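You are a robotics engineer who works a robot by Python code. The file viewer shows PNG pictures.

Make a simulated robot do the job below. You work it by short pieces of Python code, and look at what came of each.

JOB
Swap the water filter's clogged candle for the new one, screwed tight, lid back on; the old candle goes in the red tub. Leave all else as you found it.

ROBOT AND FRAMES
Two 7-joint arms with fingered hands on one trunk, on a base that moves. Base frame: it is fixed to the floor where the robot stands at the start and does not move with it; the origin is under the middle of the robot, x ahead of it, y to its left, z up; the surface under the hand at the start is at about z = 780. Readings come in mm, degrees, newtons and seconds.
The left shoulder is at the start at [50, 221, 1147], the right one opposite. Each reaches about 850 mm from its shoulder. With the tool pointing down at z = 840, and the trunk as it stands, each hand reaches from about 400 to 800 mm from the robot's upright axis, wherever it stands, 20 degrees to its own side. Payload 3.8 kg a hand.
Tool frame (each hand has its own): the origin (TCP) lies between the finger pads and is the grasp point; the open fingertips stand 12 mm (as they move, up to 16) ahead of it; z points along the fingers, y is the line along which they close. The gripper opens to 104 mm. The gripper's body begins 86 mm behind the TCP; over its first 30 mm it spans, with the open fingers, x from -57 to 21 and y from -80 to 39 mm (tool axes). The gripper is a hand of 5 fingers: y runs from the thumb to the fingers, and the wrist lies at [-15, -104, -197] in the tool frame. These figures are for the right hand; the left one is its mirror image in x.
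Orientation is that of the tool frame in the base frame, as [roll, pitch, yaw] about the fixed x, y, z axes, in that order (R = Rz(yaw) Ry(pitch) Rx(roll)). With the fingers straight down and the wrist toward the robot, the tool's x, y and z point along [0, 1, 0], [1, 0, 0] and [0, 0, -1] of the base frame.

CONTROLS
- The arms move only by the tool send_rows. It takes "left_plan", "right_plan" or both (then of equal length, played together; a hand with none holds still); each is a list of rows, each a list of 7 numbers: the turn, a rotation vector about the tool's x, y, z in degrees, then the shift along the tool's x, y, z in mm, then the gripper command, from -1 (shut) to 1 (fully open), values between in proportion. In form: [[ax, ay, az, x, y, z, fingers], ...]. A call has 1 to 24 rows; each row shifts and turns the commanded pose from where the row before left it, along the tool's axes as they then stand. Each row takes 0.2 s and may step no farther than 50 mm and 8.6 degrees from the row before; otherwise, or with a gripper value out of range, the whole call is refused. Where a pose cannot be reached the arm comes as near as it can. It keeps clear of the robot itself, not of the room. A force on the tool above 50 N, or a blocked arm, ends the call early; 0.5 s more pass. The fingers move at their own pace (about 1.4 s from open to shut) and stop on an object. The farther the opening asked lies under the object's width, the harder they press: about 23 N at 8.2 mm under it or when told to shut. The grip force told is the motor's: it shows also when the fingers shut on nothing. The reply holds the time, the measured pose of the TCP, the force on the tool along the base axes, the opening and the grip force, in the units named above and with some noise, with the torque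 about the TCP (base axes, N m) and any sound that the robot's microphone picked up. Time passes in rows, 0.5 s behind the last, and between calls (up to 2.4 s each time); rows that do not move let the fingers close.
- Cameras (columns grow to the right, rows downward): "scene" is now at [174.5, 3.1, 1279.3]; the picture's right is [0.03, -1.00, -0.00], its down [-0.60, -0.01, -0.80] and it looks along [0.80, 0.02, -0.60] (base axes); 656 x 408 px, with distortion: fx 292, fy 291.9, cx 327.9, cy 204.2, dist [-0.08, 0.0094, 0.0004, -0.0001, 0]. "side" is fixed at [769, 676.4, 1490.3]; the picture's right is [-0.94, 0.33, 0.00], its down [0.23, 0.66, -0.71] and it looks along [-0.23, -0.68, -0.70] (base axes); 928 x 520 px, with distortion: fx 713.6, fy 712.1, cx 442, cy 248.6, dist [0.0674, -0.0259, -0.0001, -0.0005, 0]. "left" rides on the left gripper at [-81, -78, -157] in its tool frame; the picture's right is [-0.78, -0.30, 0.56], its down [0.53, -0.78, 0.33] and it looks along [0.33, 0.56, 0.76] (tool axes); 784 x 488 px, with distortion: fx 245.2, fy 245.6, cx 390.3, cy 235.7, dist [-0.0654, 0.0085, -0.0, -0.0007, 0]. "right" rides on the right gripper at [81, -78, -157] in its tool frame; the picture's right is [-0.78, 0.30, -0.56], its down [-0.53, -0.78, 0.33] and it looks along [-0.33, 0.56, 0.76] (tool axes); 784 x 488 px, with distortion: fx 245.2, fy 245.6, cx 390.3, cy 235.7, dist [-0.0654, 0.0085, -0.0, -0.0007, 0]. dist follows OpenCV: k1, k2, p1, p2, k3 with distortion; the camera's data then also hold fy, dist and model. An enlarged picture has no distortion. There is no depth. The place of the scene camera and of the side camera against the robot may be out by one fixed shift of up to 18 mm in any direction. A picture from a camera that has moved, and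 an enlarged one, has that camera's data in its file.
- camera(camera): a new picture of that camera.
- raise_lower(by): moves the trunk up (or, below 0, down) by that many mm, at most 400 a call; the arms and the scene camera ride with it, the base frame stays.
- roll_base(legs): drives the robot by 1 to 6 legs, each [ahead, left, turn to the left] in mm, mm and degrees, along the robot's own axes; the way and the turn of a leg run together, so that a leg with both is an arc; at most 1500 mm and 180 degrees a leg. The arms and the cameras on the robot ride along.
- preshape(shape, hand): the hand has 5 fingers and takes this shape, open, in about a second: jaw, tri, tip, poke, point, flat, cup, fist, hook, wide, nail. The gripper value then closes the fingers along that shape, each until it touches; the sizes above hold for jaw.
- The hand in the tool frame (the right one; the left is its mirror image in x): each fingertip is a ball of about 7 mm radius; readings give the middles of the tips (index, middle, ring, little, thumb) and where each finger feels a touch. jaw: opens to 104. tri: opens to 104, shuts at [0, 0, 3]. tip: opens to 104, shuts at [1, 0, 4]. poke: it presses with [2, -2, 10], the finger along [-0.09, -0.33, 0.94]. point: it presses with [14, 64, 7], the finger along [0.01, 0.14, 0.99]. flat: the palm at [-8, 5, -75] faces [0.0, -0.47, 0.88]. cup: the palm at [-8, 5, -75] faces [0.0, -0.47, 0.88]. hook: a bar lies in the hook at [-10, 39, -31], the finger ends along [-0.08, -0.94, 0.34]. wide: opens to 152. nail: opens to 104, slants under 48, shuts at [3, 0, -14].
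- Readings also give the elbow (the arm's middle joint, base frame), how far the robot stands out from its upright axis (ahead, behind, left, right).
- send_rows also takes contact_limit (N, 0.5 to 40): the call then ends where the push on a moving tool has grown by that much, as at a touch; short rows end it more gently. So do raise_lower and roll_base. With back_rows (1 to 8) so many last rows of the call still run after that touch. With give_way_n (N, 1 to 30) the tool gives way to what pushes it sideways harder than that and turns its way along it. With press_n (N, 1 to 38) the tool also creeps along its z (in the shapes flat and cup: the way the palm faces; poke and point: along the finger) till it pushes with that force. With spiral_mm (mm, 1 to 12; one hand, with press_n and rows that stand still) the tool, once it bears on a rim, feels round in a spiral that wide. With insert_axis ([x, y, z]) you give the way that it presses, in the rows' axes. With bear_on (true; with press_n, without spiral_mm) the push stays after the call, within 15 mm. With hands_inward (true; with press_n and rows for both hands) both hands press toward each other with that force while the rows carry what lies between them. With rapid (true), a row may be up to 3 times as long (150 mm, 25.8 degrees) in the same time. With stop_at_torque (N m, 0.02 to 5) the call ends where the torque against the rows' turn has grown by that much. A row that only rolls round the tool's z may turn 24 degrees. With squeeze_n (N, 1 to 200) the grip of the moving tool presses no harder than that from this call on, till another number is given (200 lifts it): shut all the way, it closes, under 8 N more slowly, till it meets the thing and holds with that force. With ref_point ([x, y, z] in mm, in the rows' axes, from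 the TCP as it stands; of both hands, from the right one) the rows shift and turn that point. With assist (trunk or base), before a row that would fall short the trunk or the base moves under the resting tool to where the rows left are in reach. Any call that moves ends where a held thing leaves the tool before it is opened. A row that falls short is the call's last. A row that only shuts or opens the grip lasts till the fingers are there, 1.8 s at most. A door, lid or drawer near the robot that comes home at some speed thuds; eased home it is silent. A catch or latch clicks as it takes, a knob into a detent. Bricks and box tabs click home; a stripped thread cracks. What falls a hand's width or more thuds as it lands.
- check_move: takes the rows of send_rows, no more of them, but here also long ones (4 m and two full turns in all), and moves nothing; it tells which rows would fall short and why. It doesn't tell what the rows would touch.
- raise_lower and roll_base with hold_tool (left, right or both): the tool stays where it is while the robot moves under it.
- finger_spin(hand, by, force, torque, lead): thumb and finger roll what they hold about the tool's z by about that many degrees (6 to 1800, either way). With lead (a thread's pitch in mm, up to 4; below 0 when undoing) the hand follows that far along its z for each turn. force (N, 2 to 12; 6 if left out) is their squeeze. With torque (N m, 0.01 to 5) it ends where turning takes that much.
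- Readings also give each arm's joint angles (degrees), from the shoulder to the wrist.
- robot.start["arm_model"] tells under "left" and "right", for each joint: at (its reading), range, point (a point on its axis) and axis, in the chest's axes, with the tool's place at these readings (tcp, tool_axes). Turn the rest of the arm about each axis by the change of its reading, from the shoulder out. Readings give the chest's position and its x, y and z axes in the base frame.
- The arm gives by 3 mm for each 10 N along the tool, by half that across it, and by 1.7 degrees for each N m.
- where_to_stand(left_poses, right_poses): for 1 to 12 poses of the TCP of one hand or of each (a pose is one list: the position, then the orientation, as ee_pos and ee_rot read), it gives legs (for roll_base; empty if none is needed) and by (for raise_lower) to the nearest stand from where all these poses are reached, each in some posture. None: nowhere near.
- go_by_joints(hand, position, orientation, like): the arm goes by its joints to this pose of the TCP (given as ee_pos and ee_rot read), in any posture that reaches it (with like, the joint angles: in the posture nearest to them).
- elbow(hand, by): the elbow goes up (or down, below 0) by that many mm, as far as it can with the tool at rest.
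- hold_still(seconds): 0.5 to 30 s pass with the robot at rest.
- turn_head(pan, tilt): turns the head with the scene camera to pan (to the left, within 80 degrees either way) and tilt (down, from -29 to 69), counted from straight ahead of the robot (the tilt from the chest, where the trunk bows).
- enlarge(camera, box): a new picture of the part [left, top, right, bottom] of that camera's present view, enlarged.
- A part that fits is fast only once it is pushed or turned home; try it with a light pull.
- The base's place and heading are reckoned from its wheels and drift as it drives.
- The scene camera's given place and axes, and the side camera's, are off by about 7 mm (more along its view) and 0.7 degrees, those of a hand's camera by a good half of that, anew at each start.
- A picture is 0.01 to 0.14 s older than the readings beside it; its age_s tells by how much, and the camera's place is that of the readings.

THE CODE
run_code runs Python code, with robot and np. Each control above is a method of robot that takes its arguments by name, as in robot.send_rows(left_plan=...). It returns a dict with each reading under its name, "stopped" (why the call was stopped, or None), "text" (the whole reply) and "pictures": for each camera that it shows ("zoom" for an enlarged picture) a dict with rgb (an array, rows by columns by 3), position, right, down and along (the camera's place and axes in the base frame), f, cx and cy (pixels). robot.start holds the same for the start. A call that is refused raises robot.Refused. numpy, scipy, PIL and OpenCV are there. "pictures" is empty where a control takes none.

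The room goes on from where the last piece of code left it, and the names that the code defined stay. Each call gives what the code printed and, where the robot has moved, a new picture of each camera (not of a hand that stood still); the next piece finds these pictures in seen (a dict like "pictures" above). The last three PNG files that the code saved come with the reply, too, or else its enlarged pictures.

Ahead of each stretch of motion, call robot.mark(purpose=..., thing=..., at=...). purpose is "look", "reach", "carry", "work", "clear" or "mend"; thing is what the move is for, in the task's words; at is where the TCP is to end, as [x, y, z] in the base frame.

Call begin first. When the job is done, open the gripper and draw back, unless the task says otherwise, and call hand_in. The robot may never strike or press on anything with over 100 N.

Request:
begin()

```text
The code runs in /workdir/runs/start0.
time: 0.0
left_ee_pos: [424.8, 417.9, 945.9]
left_ee_rot: [179.9, 0.0, 89.9]
left_contact_force: [0.3, 0.9, -0.5]
left_wrist_torque: [-0.04, 0.01, -0.03]
left_finger_gap: 103.6
left_gripper_force: 0.0
left_shape: jaw
left_fingertips: [[-6.5, 58.0, 3.0], [11.2, 58.8, 4.4], [27.7, 60.3, -0.2], [43.0, 57.2, -18.6], [-0.7, -58.4, 2.1]]
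left_joint angles: [6.2, 39.6, 31.7, 124.4, 49.2, -96.5, 1.5]
left_elbow: [68.6, 419.2, 929.9]
right_ee_pos: [562.0, -7.0, 1041.3]
right_ee_rot: [180.0, 0.0, 90.1]
right_contact_force: [-0.7, -0.2, 0.6]
right_wrist_torque: [0.01, -0.04, 0.02]
right_finger_gap: 103.5
right_gripper_force: 0.0
right_shape: jaw
right_fingertips: [[6.1, 57.5, 3.3], [-11.1, 58.5, 3.5], [-28.0, 59.3, -0.1], [-43.9, 57.0, -18.8], [-0.3, -59.6, 2.2]]
right_joint angles: [92.2, 22.2, -68.3, 95.3, -128.8, 95.2, -116.4]
right_elbow: [330.3, -307.0, 1129.3]
trunk travel left (down, up): [-225.0, 231.0]
robot x, y, heading: [4.8, 2.5, 0.3]
stands out: [638.0, 316.0, 485.0, 377.0]
chest position: [12.2, 0.7, 1153.1]
chest axes: [[0.99, 0.0, -0.1411], [0.0, 1.0, -0.0001], [0.1411, 0.0001, 0.99]]
head pan, tilt: [1.5, 28.8]
at 0 s; pictures: scene, right, left, side
```

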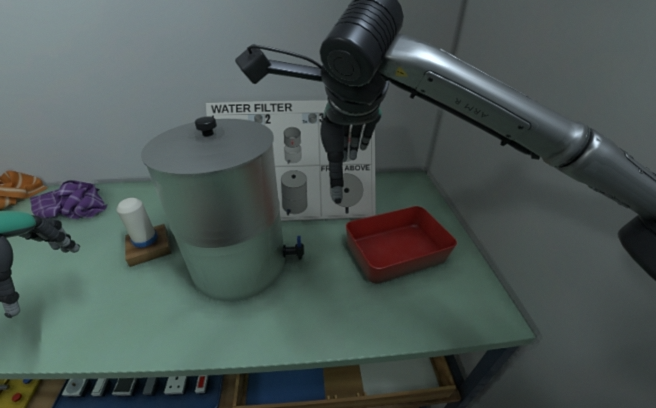

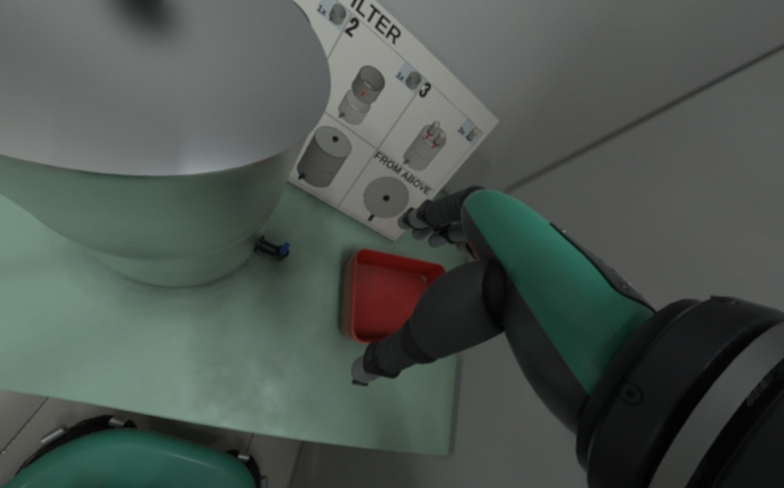

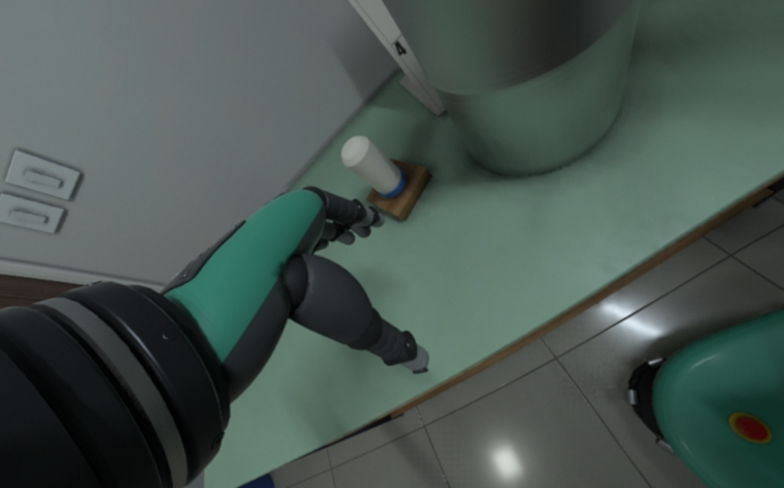

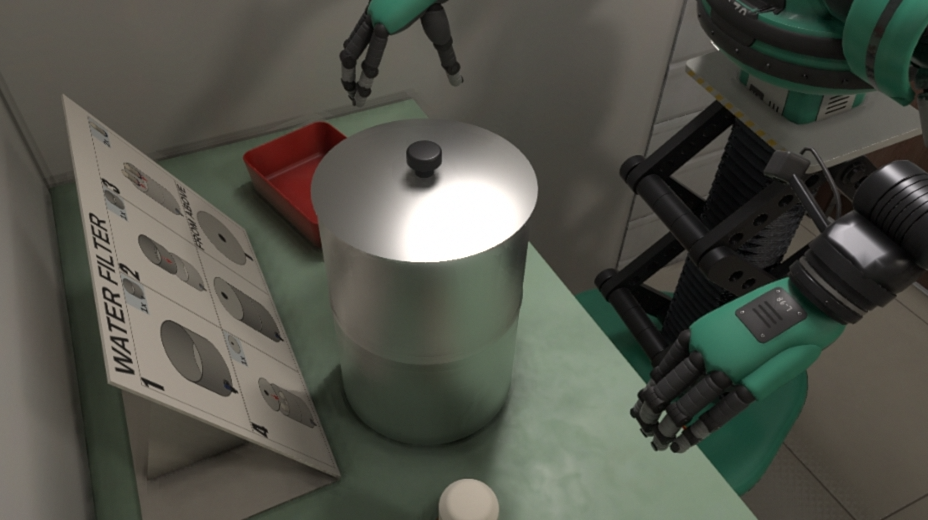

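```python
import cv2, json
from PIL import Image
print(robot.start.keys())
print(json.dumps(robot.start["arm_model"]))
for k,v in robot.start["pictures"].items():
    print(k,{a:(b if a!='rgb' else b.shape) for a,b in v.items()})
def save(p,name):
    Image.fromarray(p['rgb']).save(name)
r=robot.enlarge(camera="right",box=[280,0,520,250]); z1=r['pictures']['zoom']; save(z1,'a.png'); print({a:(b if a!='rgb' else b.shape) for a,b in z1.items()})
r=robot.enlarge(camera="side",box=[50,80,370,500]); z2=r['pictures']['zoom']; save(z2,'b.png')
r=robot.enlarge(camera="scene",box=[190,90,390,230]); z3=r['pictures']['zoom']; save(z3,'c.png')
```

```text
dict_keys(['stopped', 'text', 'time', 'left_ee_pos', 'left_ee_rot', 'left_contact_force', 'left_wrist_torque', 'left_finger_gap', 'left_gripper_force', 'left_shape', 'left_fingertips', 'left_joint angles', 'left_elbow', 'right_ee_pos', 'right_ee_rot', 'right_contact_force', 'right_wrist_torque', 'right_finger_gap', 'right_gripper_force', 'right_shape', 'right_fingertips', 'right_joint angles', 'right_elbow', 'trunk travel left (down, up)', 'robot x, y, heading', 'stands out', 'chest position', 'chest axes', 'head pan, tilt', 'pictures', 'arm_model'])
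{"left": {"at": [6.24, 39.63, 31.67, 124.37, 49.21, -96.5, 1.52], "range": [[-66.0, 170.0], [-23.0, 147.0], [-147.0, 147.0], [2.0, 144.0], [-164.0, 164.0], [-115.0, 115.0], [-172.0, 172.0]], "point": [[39.7, 152.0, 0.2], [39.7, 221.0, 0.2], [47.0, 276.9, -66.8], [88.1, 419.2, -210.7], [168.9, 438.8, -140.1], [307.3, 432.9, 34.7], [346.3, 432.9, -4.2]], "axis": [[0.0, -1.0, -0.0001], [0.9941, 0.0, 0.1089], [-0.0839, -0.6379, 0.7655], [0.581, -0.6554, -0.4825], [-0.6209, 0.0264, -0.7835], [-0.0188, -0.9996, -0.0188], [-0.7084, 0.0, 0.7058]], "slides": [false, false, false, false, false, false, false], "tcp": [438.5, 417.9, -145.9], "tool_axes": [[0.0001, 1.0, 0.0], [0.99, -0.0001, 0.141], [0.141, 0.0, -0.99]]}, "right": {"at": [92.24, 22.19, -68.31, 95.34, -128.8, 95.2, -116.42], "range": [[-66.0, 170.0], [-23.0, 147.0], [-147.0, 147.0], [2.0, 144.0], [-164.0, 164.0], [-115.0, 115.0], [-172.0, 172.0]], "point": [[39.7, -152.2, 0.2], [39.7, -221.2, 0.2], [120.8, -254.3, 3.4], [319.8, -306.0, 22.2], [374.1, -221.2, 64.0], [429.5, -22.3, 148.3], [468.5, -22.3, 109.5]], "axis": [[0.0, -1.0, -0.0001], [0.0393, 0.0001, -0.9992], [0.9253, -0.3776, 0.0364], [-0.176, -0.3423, 0.923], [0.2485, 0.8918, 0.3781], [-0.632, 0.4451, -0.6343], [0.7084, 0.0001, -0.7058]], "slides": [false, false, false, false, false, false, false], "tcp": [560.7, -7.3, -32.2], "tool_axes": [[0.0, 1.0, 0.0002], [0.99, -0.0001, 0.141], [0.141, 0.0002, -0.99]]}}
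scene {'position': array([ 174.5,    3.1, 1279.3]), 'right': array([ 0.0262, -0.9997, -0.0036]), 'down': array([-0.6007, -0.0128, -0.7994]), 'along': array([ 0.7991,  0.0231, -0.6008]), 'f': 292.0, 'cx': 327.9, 'cy': 204.2, 'fy': 291.9, 'dist': array([-0.08  ,  0.0094,  0.0004, -0.0001,  0.    ]), 'model': 'radial', 'age_s': 0.047, 'rgb': (408, 656, 3)}
right {'position': array([ 482.1,   73.3, 1197.2]), 'right': array([ 0.2955, -0.7762,  0.557 ]), 'down': array([-0.7777, -0.5341, -0.3317]), 'along': array([ 0.555 , -0.3351, -0.7614]), 'f': 245.2, 'cx': 390.3, 'cy': 235.7, 'fy': 245.6, 'dist': array([-0.0654,  0.0085, -0.    , -0.0007,  0.    ]), 'model': 'radial', 'age_s': 0.044, 'rgb': (488, 784, 3)}
left {'position': array([ 347.7,  337.7, 1102.9]), 'right': array([-0.2954, -0.7761, -0.5572]), 'down': array([-0.7769,  0.5345, -0.3328]), 'along': array([ 0.5561,  0.3346, -0.7609]), 'f': 245.2, 'cx': 390.3, 'cy': 235.7, 'fy': 245.6, 'dist': array([-0.0654,  0.0085, -0.    , -0.0007,  0.    ]), 'model': 'radial', 'age_s': 0.037, 'rgb': (488, 784, 3)}
side {'position': array([ 769. ,  676.4, 1490.3]), 'right': array([-0.9444,  0.3287,  0.    ]), 'down': array([ 0.2299,  0.6605, -0.7148]), 'along': array([-0.235 , -0.6751, -0.6993]), 'f': 713.6, 'cx': 442.0, 'cy': 248.6, 'fy': 712.1, 'dist': array([ 0.0674, -0.0259, -0.0001, -0.0005,  0.    ]), 'model': 'radial', 'age_s': 0.036, 'rgb': (520, 928, 3)}
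{'position': array([ 482.1,   73.3, 1197.2]), 'right': array([ 0.2955, -0.7762,  0.557 ]), 'down': array([-0.7777, -0.5341, -0.3317]), 'along': array([ 0.555 , -0.3351, -0.7614]), 'f': 444.8, 'cx': 371.7, 'cy': 461.9, 'age_s': 0.044, 'rgb': (488, 784, 3)}
at 0 s; pictures: a.png, b.png, c.png
```

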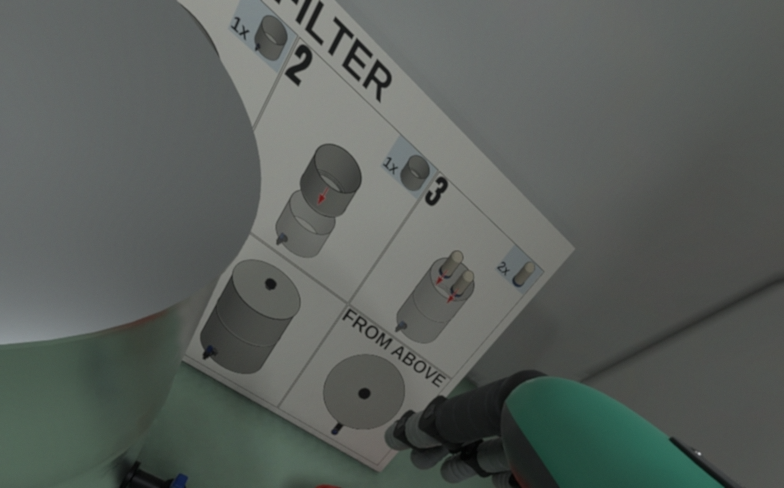

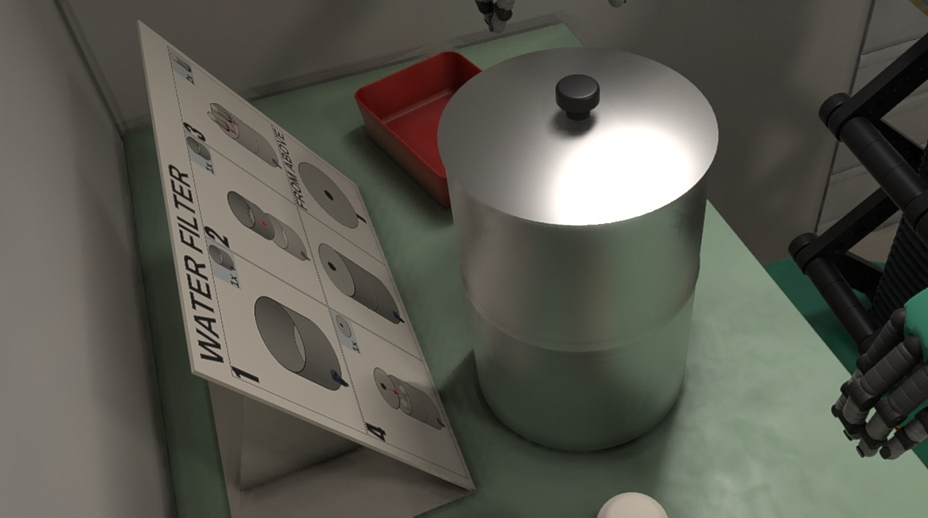

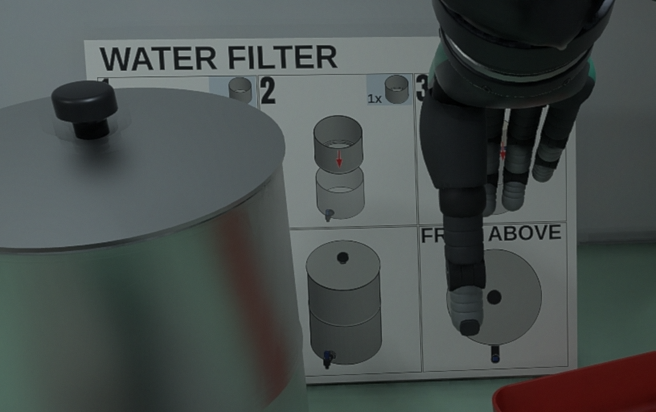

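```python
from scipy.spatial.transform import Rotation as Rot
def ray(p,u,v):
    f=p['f']; fy=p.get('fy',f)
    if 'dist' in p and p['dist'] is not None:
        K=np.array([[f,0,p['cx']],[0,fy,p['cy']],[0,0,1]],float)
        x,y=cv2.undistortPointsIter(np.array([[[u,v]]],float),K,np.array(p['dist'],float),None,None,(cv2.TERM_CRITERIA_COUNT|cv2.TERM_CRITERIA_EPS,100,1e-9))[0,0]
    else:
        x=(u-p['cx'])/f; y=(v-p['cy'])/fy
    d=np.array(p['right'])*x+np.array(p['down'])*y+np.array(p['along'])
    return np.array(p['position'],float), d/np.linalg.norm(d)
def proj(p,P):
    P=np.atleast_2d(np.array(P,float))-np.array(p['position'])
    X=P@np.array(p['right']);Y=P@np.array(p['down']);Z=P@np.array(p['along'])
    x=X/Z;y=Y/Z
    if 'dist' in p and p['dist'] is not None:
        k1,k2,p1,p2,k3=p['dist']; r2=x*x+y*y; s=1+k1*r2+k2*r2*r2+k3*r2**3
        x,y=x*s+2*p1*x*y+p2*(r2+2*x*x), y*s+p1*(r2+2*y*y)+2*p2*x*y
    return np.c_[p['f']*x+p['cx'],p.get('fy',p['f'])*y+p['cy']]
def onz(p,u,v,z):
    o,d=ray(p,u,v); return o+d*(z-o[2])/d[2]
def tri(*obs):
    A=np.zeros((3,3));b=np.zeros(3);rs=[]
    for p,u,v in obs:
        o,d=ray(p,u,v);M=np.eye(3)-np.outer(d,d);A+=M;b+=M@o;rs.append((o,M))
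    X=np.linalg.solve(A,b)
    return X,[round(float(np.linalg.norm(M@(X-o))),1) for o,M in rs]
def zoom(cam,box,name=None):
    z=robot.enlarge(camera=cam,box=box)['pictures']['zoom']
    if name: save(z,name)
    return z
np.set_printoptions(precision=1,suppress=True)
S0=robot.start['pictures']
zl=zoom('left',[330,125,450,225],'a.png')
zs=zoom('scene',[100,190,200,275],'b.png')
zr=zoom('right',[390,105,490,180],'c.png')
```

```text
at 0 s; pictures: a.png, b.png, c.png
```

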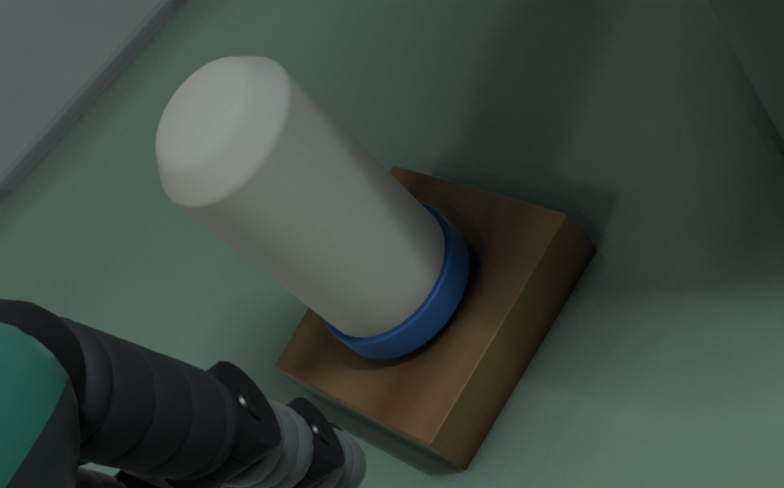

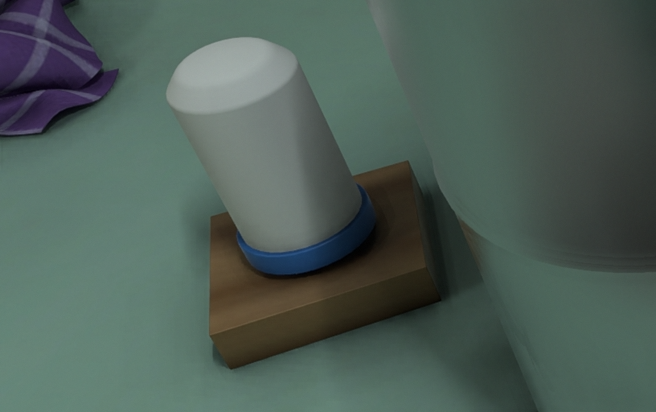

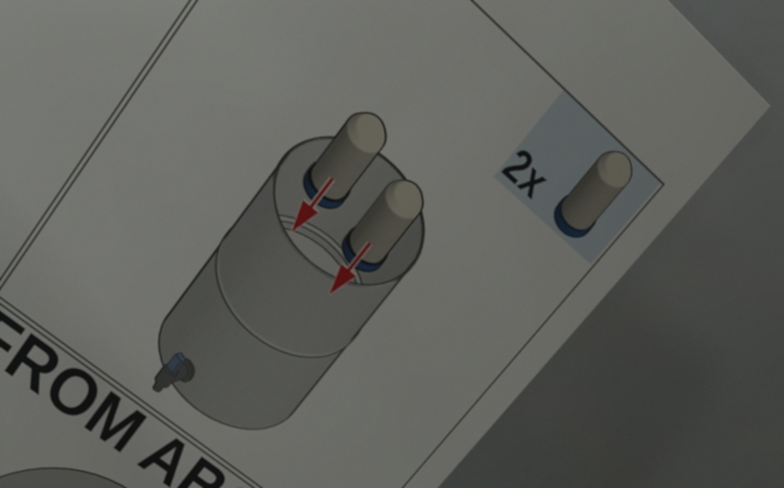

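```python
k1=zoom('scene',[175,105,235,145],'a.png')
k2=zoom('side',[370,125,480,195],'b.png')
k3=zoom('side',[400,440,540,520],'c.png')
for z in (k1,k2,k3,zl,zs): print(z['f'],z['cx'],z['cy'],z['along'])
```

```text
2823.1 1545.8 991.1 [ 0.8  0.  -0.6]
5288.7 589.3 915.6 [-0.2 -0.7 -0.7]
4695.4 280.7 -1255.2 [-0.2 -0.7 -0.7]
1176.5 393.0 539.5 [ 0.6  0.3 -0.8]
1338.8 1178.0 68.7 [ 0.8  0.  -0.6]
at 0 s; pictures: a.png, b.png, c.png
```

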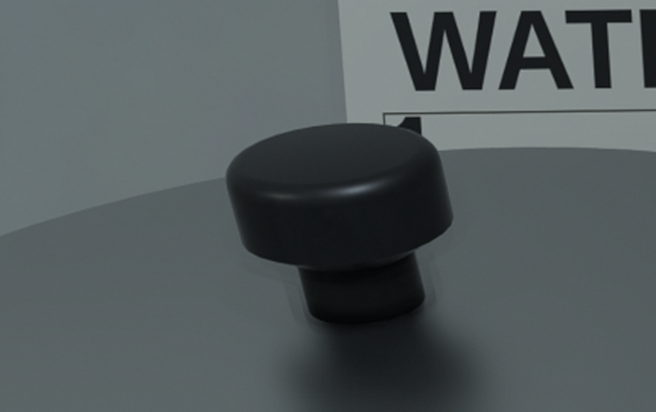

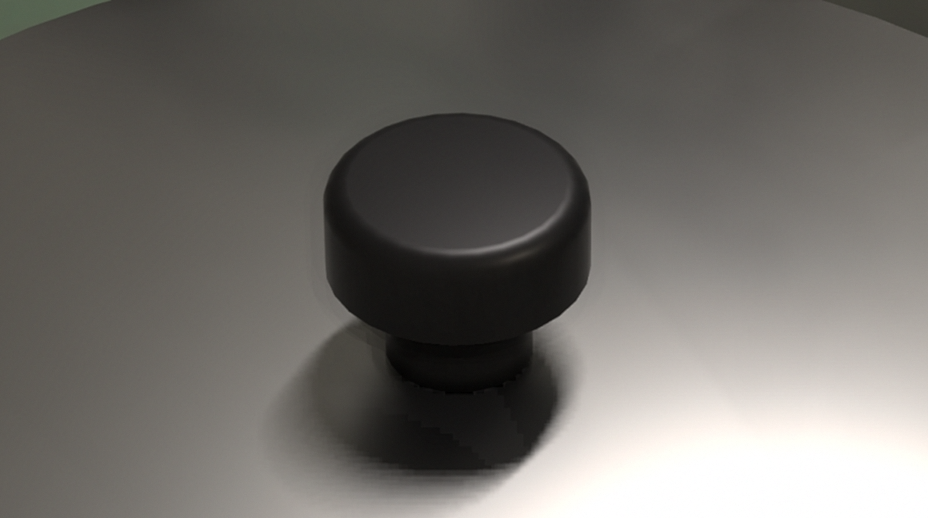

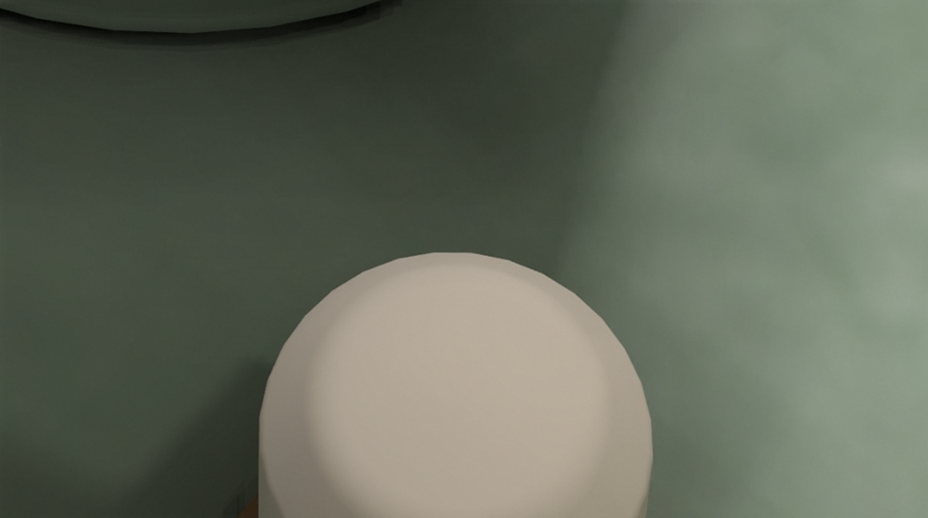

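```python
print('knob top',tri((k1,334,156),(k2,459,183)))
print('knob base',tri((k1,367,303),(k2,459,352)))
print('cand top',tri((k3,456,390),(zl,208,115),(zs,228,63)), tri((k3,456,390),(zs,228,63)),tri((zl,208,115),(zs,228,63)),tri((k3,456,390),(zl,208,115)))
for a,b in [((277,366),(210,217)),((430,447),(210,336)),((565,213),(427,265)),((392,166),(408,161)),((467,470),(231,368)),((597,250),(441,301))]:
    print('block',tri((zl,*a),(zs,*b)), onz(zl,*a,780),onz(zs,*b,780))
def Rm(rpy): return Rot.from_euler('xyz',rpy,degrees=True).as_matrix()
def tips(r,h):
    return np.array(r[h+'_ee_pos'])+np.array(r[h+'_fingertips'])@Rm(r[h+'_ee_rot']).T
def overlay(p,pts,name,color=(255,0,0),scale=1,rad=2,lines=None):
    im=np.ascontiguousarray(p['rgb']).copy()
    if scale!=1: im=cv2.resize(im,None,fx=scale,fy=scale,interpolation=cv2.INTER_CUBIC)
    for u,v in proj(p,pts):
        if abs(u)<5000 and abs(v)<5000: cv2.circle(im,(int(round((u+.5)*scale-.5)),int(round((v+.5)*scale-.5))),rad,color,-1)
    Image.fromarray(im).save(name)
st=robot.start
T=np.r_[tips(st,'right'),tips(st,'left')]
c1=zoom('side',[320,20,490,120]); overlay(c1,T,'a.png')
c2=zoom('side',[600,350,780,470]); overlay(c2,T,'b.png')
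c3=zoom('scene',[290,130,410,215]); overlay(c3,T,'c.png')
```

```text
knob top (array([ 616.3,  206. , 1118.6]), [6.7, 6.7])
knob base (array([ 616.3,  206.4, 1093.8]), [7.3, 7.3])
cand top (array([646.3, 427.9, 922.8]), [13.0, 6.2, 12.7]) (array([648.2, 429.9, 928.1]), [12.1, 12.1]) (array([617.3, 418.4, 938.3]), [3.8, 3.8]) (array([651.8, 422.1, 916.1]), [6.6, 6.6])
block (array([616.4, 464.9, 852.4]), [1.2, 1.2]) [691.7 501.  780. ] [693.3 544.4 780. ]
block (array([554.1, 429.3, 845.5]), [1.3, 1.3]) [608.6 452.8 780. ] [609.5 492.9 780. ]
block (array([606.1, 363.6, 836.2]), [0.5, 0.5]) [661.3 369.  780. ] [660.1 409.  780. ]
block (array([673.5, 404.8, 838.5]), [1.0, 1.0]) [743.7 419.4 780. ] [741.6 459.1 780. ]
block (array([553.8, 428.3, 825.9]), [1.7, 1.7]) [590.4 443.4 780. ] [589.8 470.5 780. ]
block (array([604.2, 363.1, 815.3]), [1.2, 1.2]) [637.5 366.2 780. ] [635.2 389.8 780. ]
at 0 s; pictures: a.png, b.png, c.png
```

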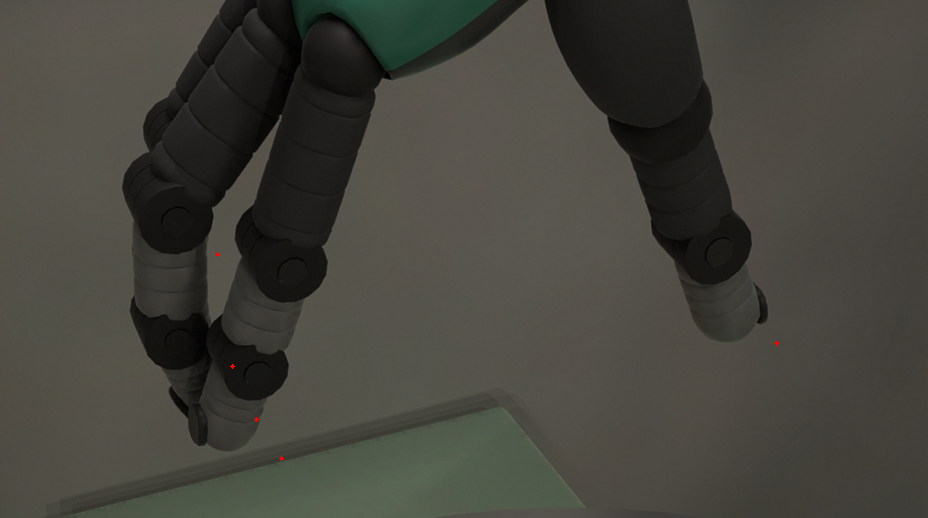

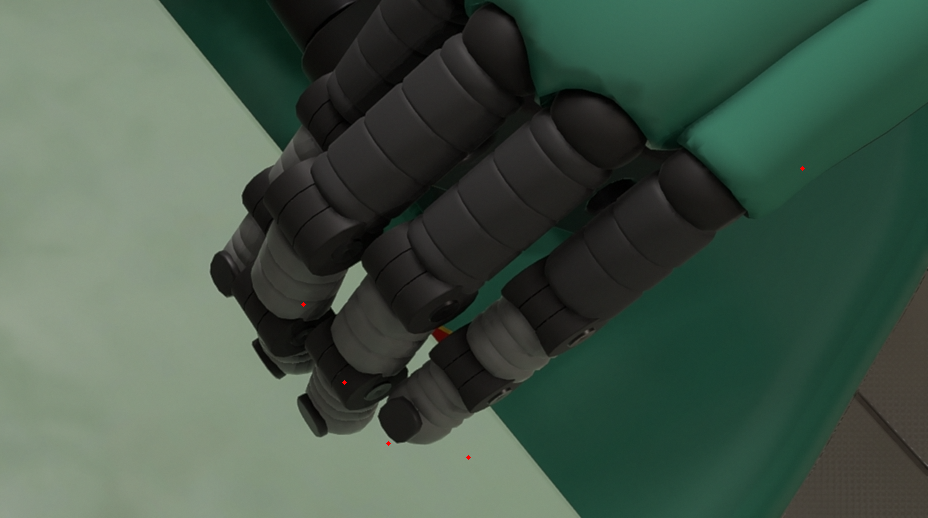

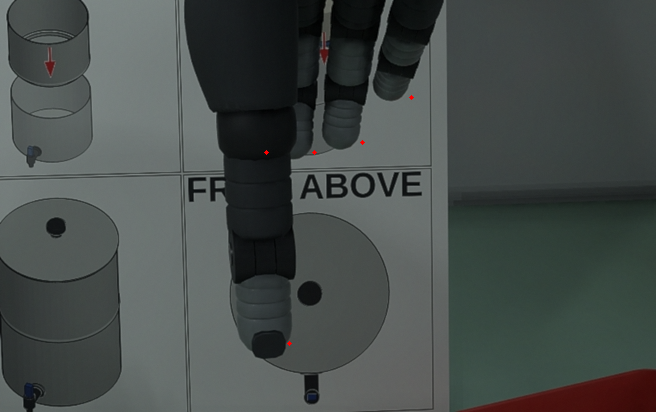

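```python
c4=zoom('scene',[0,215,130,330]); overlay(c4,T,'a.png')
c5=zoom('left',[320,170,470,390]); overlay(c5,T,'b.png')
c6=zoom('right',[330,180,480,400]); overlay(c6,T,'c.png')
```

```text
at 0 s; pictures: a.png, b.png, c.png
```

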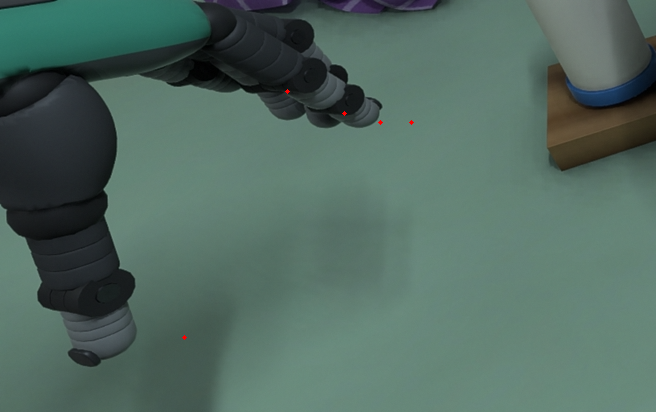

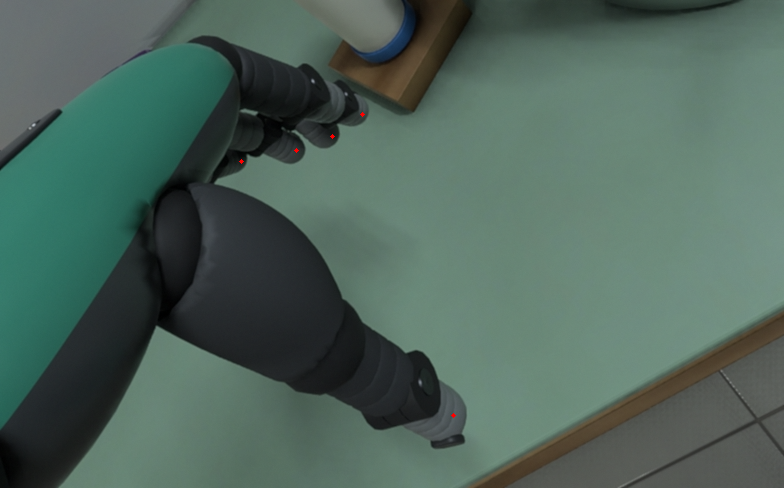

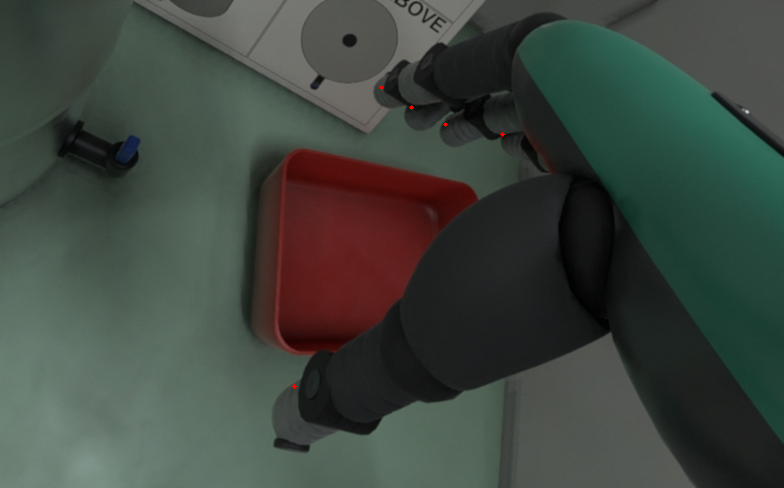

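```python
d1=zoom('scene',[270,185,470,300],'a.png')
d2=zoom('right',[235,215,455,355],'b.png')
d3=zoom('scene',[130,100,310,310],'c.png')
```

```text
at 0 s; pictures: a.png, b.png, c.png
```

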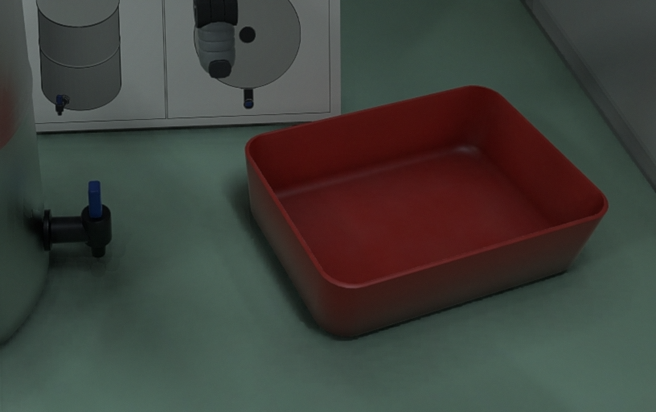

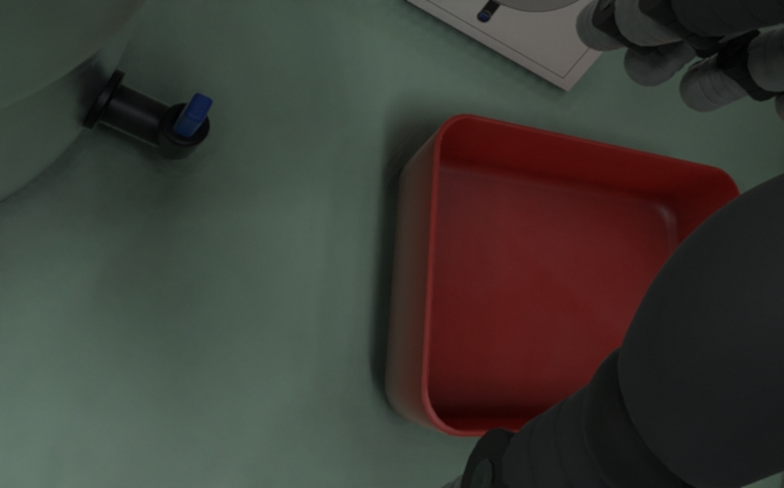

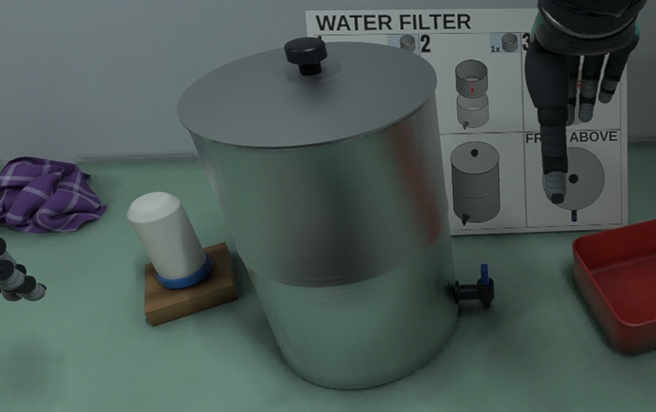

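```python
from scipy.optimize import least_squares
CAMS=['scene','side','left','right']
def corr(p,x):
    Rc=np.c_[p['right'],p['down'],p['along']].astype(float)
    U,_,Vt=np.linalg.svd(Rc); Rc=U@Vt
    q=dict(p); q['position']=np.array(p['position'])+Rc@x[:3]
    R2=Rc@Rot.from_rotvec(np.radians(x[3:6])).as_matrix()
    q['right'],q['down'],q['along']=R2.T
    return q
TR,TL=tips(st,'right'),tips(st,'left')
known=[('side',c1,(726,312),TR[4]),('side',c1,(229,424),TR[0]),
('side',c2,(420,415),TL[3]),('side',c2,(337,405),TL[2]),('side',c2,(288,350),TL[1]),('side',c2,(240,270),TL[0]),
('scene',c3,(265,333),TR[4]),('scene',c3,(342,130),TR[2]),('scene',c3,(392,85),TR[3]),
('scene',c4,(105,333),TL[4]),('scene',c4,(362,111),TL[0]),('scene',c4,(323,112),TL[1]),('scene',c4,(287,103),TL[2]),
('left',c5,(353,112),TL[0]),('left',c5,(324,134),TL[1]),('left',c5,(289,149),TL[2]),('left',c5,(231,160),TL[3]),('left',c5,(443,414),TL[4]),
('right',c6,(391,92),TR[0]),('right',c6,(421,115),TR[1]),('right',c6,(456,131),TR[2]),('right',c6,(516,143),TR[3]),('right',c6,(297,414),TR[4])]
ties={'knobtop':[('scene',k1,(334,156)),('side',k2,(459,183))],
'knobbase':[('scene',k1,(367,303)),('side',k2,(459,352))],
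'cand':[('side',k3,(456,390)),('left',zl,(208,115)),('scene',zs,(228,63))],
'dot':[('scene',c3,(310,293)),('right',c6,(349,40)),('side',z2,(329,195))],
'dot2':[('scene',c3,(56,226)),('right',z1,(271,284)),('side',z2,(332,266))],
'shTR':[('right',z1,(575,249)),('side',z2,(138,20))],
'shTL':[('scene',z3,(84,40)),('side',z2,(192,373))],
'shBR':[('right',d2,(568,91)),('side',z2,(359,186))],
'tap':[('scene',d1,(95,183)),('right',d2,(203,97))]}
for i,(a,b) in enumerate([((277,366),(210,217)),((430,447),(210,336)),((565,213),(427,265)),((392,166),(408,161)),((467,470),(231,368)),((597,250),(441,301))]):
    ties['b%d'%i]=[('left',zl,a),('scene',zs,b)]
def rres(q,uv,P):
    o,d=ray(q,*uv); v=np.array(P)-o; e=v-d*(v@d)
    return np.array([e@q['right'],e@q['down'],e@q['along']])
def ba_res(x,verbose=False):
    C={c:x[6*i:6*i+6] for i,c in enumerate(CAMS)}
    out=[]
    for c in CAMS:
        s=[11,11,13,.5,.5,.5] if c in('scene','side') else [2.5,2.5,3,.35,.35,.35]
        out+=list(C[c]/s)
    for c,p,uv,P in known:
        e=rres(corr(p,C[c]),uv,P); out+=list(e/1.5)
        if verbose: print(c,e)
    for n,ob in ties.items():
        X,e=tri(*[(corr(p,C[c]),*uv) for c,p,uv in ob])
        for c,p,uv in ob: out+=list(rres(corr(p,C[c]),uv,X)/0.8)
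        if verbose: print(n,X,e)
    return np.array(out)
sol=least_squares(ba_res,np.zeros(24),loss='soft_l1',diff_step=None)
CC={c:sol.x[6*i:6*i+6] for i,c in enumerate(CAMS)}
np.set_printoptions(precision=2,suppress=True)
print(CC); _=ba_res(sol.x,True)
```

```text
{'scene': array([ 2.03,  6.58, 12.37,  0.42,  0.78, -0.66]), 'side': array([ 9.09, 10.92,  1.63,  0.27,  0.16, -0.13]), 'left': array([ 2.8 ,  0.5 ,  0.41, -0.08,  0.16,  0.18]), 'right': array([-2.17, -2.41,  9.73,  0.13, -0.11, -0.03])}
side [0.31 0.04 0.  ]
side [0.14 0.01 0.02]
side [-1.35  0.74  0.24]
side [-0.67  0.33  0.11]
side [ 0.6  -0.64 -0.01]
side [ 1.96 -0.19 -0.49]
scene [ 0.07 -0.8  -0.02]
scene [ 0.33 -0.02 -0.03]
scene [ 0.58 -0.16 -0.1 ]
scene [ 0.09  0.43 -0.07]
scene [-0.63  0.43 -0.65]
scene [0.71 0.1  0.67]
scene [ 0.41 -0.42  0.47]
left [ 0.28 -0.01  0.01]
left [-0.03  0.27  0.  ]
left [-0.27 -0.06 -0.05]
left [0.76 0.03 0.22]
left [-0.03 -0.22  0.11]
right [-1.16  0.18  0.08]
right [-0.46 -0.54  0.05]
right [-0.23 -0.04  0.04]
right [-0.36 -0.62  0.13]
right [ 0.27 -0.05  0.06]
knobtop [ 607.56  197.66 1106.74] [0.1, 0.1]
knobbase [ 608.22  198.53 1082.25] [0.1, 0.1]
cand [645.74 424.6  912.47] [0.0, 0.3, 0.3]
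dot [805.12 -38.76 850.19] [0.1, 0.6, 0.6]
dot2 [811.94  96.35 884.4 ] [0.2, 0.1, 0.1]
shTR [ 926.79 -104.63 1046.04] [0.1, 0.1]
shTL [ 887.55  314.89 1045.39] [0.1, 0.1]
shBR [ 775.6  -116.84  787.37] [0.8, 0.8]
tap [624.61  65.78 852.65] [0.7, 0.7]
b0 [656.24 482.35 808.99] [0.3, 0.3]
b1 [584.63 440.66 804.5 ] [0.1, 0.1]
b2 [630.88 363.71 806.09] [0.2, 0.2]
b3 [705.44 409.16 806.19] [0.2, 0.2]
b4 [583.36 438.75 784.21] [0.1, 0.1]
b5 [628.99 363.12 783.73] [0.3, 0.3]
at 0 s; pictures: none, as the robot has not moved
```

```python
def cc(c,p): return corr(p,CC[c])
def circ(c,r,z=None,n=90):
    a=np.linspace(0,2*np.pi,n,endpoint=False)
    return np.c_[c[0]+r*np.cos(a),c[1]+r*np.sin(a),np.full(n,c[2] if z is None else z)]
def fitcircle(obs,x0,fixz=None):
    def res(x):
        z=x[3] if fixz is None else fixz
        return [np.linalg.norm(onz(p,u,v,z)[:2]-x[:2])-x[2] for p,pts in obs for u,v in pts]
    s=least_squares(res,np.array(x0,float)); return s.x,np.round(s.fun,1)
print('lid',fitcircle([(cc('side',z2),[(438,137),(718,133),(580,47),(578,224),(480,196),(670,203)]),
  (cc('scene',d3),[(178,108),(436,75),(270,147),(350,43),(215,141),(380,128)]),
  (cc('right',z1),[(261,180),(20,344),(150,316),(230,80)])],[608,198,105,1080]))
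print('base',fitcircle([(cc('side',z2),[(578,449),(500,417),(660,420)]),(cc('scene',d3),[(350,388),(300,374),(430,362)]),(cc('right',S0['right']),[(170,286)]),(cc('left',S0['left']),[(520,174),(590,152)])],[608,198,100,783],fixz=783))
for n,uv in [('tubFL',(340,288)),('tubFR',(607,206)),('tubBL',(248,142)),('tubBR',(480,87))]:
    print(n,onz(cc('scene',d1),*uv,835))
print(tri((cc('scene',d1),249,140),(cc('right',d2),450,120)),tri((cc('scene',d1),340,288),(cc('right',d2),437,425)))
# knob widths
for p,a,b,P in [(cc('side',k2),(324,240),(591,240),[608,198,1099]),(cc('side',k2),(386,350),(533,350),[608,198,1085]),(cc('side',k3),(259,440),(653,440),[646,424.6,905])]:
    depth=(np.array(P)-p['position'])@p['along']; print('w',(b[0]-a[0])*depth/p['f'])
q=cc('side',k2); overlay(q,np.r_[circ([607.6,197.7,1104.5],15),circ([607.6,197.7,1094],15),circ([607.6,197.7,1082],8.4)],'a.png',rad=1)
q=cc('scene',zs); overlay(q,np.r_[circ([645.7,424.6,912.5],18),circ([645.7,424.6,905],25),circ([645.7,424.6,819],27.5),circ([645.7,424.6,809],27.5)],'b.png',rad=1)
q=cc('left',zl); overlay(q,np.r_[circ([645.7,424.6,912.5],18),circ([645.7,424.6,905],25),circ([645.7,424.6,819],27.5),circ([645.7,424.6,809],27.5)],'c.png',rad=1)
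for uv in [(0,378),(250,370),(536,338),(427,169),(100,181)]: print('table',onz(cc('scene',S0['scene']),*uv,783))
```

```text
lid (array([ 607.16,  197.68,  102.19, 1070.47]), array([ 1. ,  0. ,  0.7,  0.2, -1.8,  1.1, -0.3, -0.2,  0. , -1.3,  0.3,
        0.4,  0.8, -1.4, -1.2,  1.6]))
base (array([608.75, 196.42,  98.07, 783.  ]), array([-0.2, -0.4,  1.8, -0.8,  0.7,  1.7, -2.4, -1.6,  1.2]))
tubFL [557.81 -87.46 835.  ]
tubFR [ 634.17 -272.06  835.  ]
tubBL [690.37 -36.45 835.  ]
tubBR [ 762.85 -217.71  835.  ]
(array([681.01, -35.95, 844.43]), [0.5, 0.5]) (array([552.68, -86.79, 841.42]), [0.7, 0.7])
w 31.965211317602385
w 17.86961834858404
w 50.818410474789616
table [335.11 534.18 783.  ]
table [383.55 123.63 783.  ]
table [ 443.98 -374.99  783.  ]
table [1049.19 -323.38  783.  ]
table [930.6 749.1 783. ]
at 0 s; pictures: a.png, b.png, c.png
```

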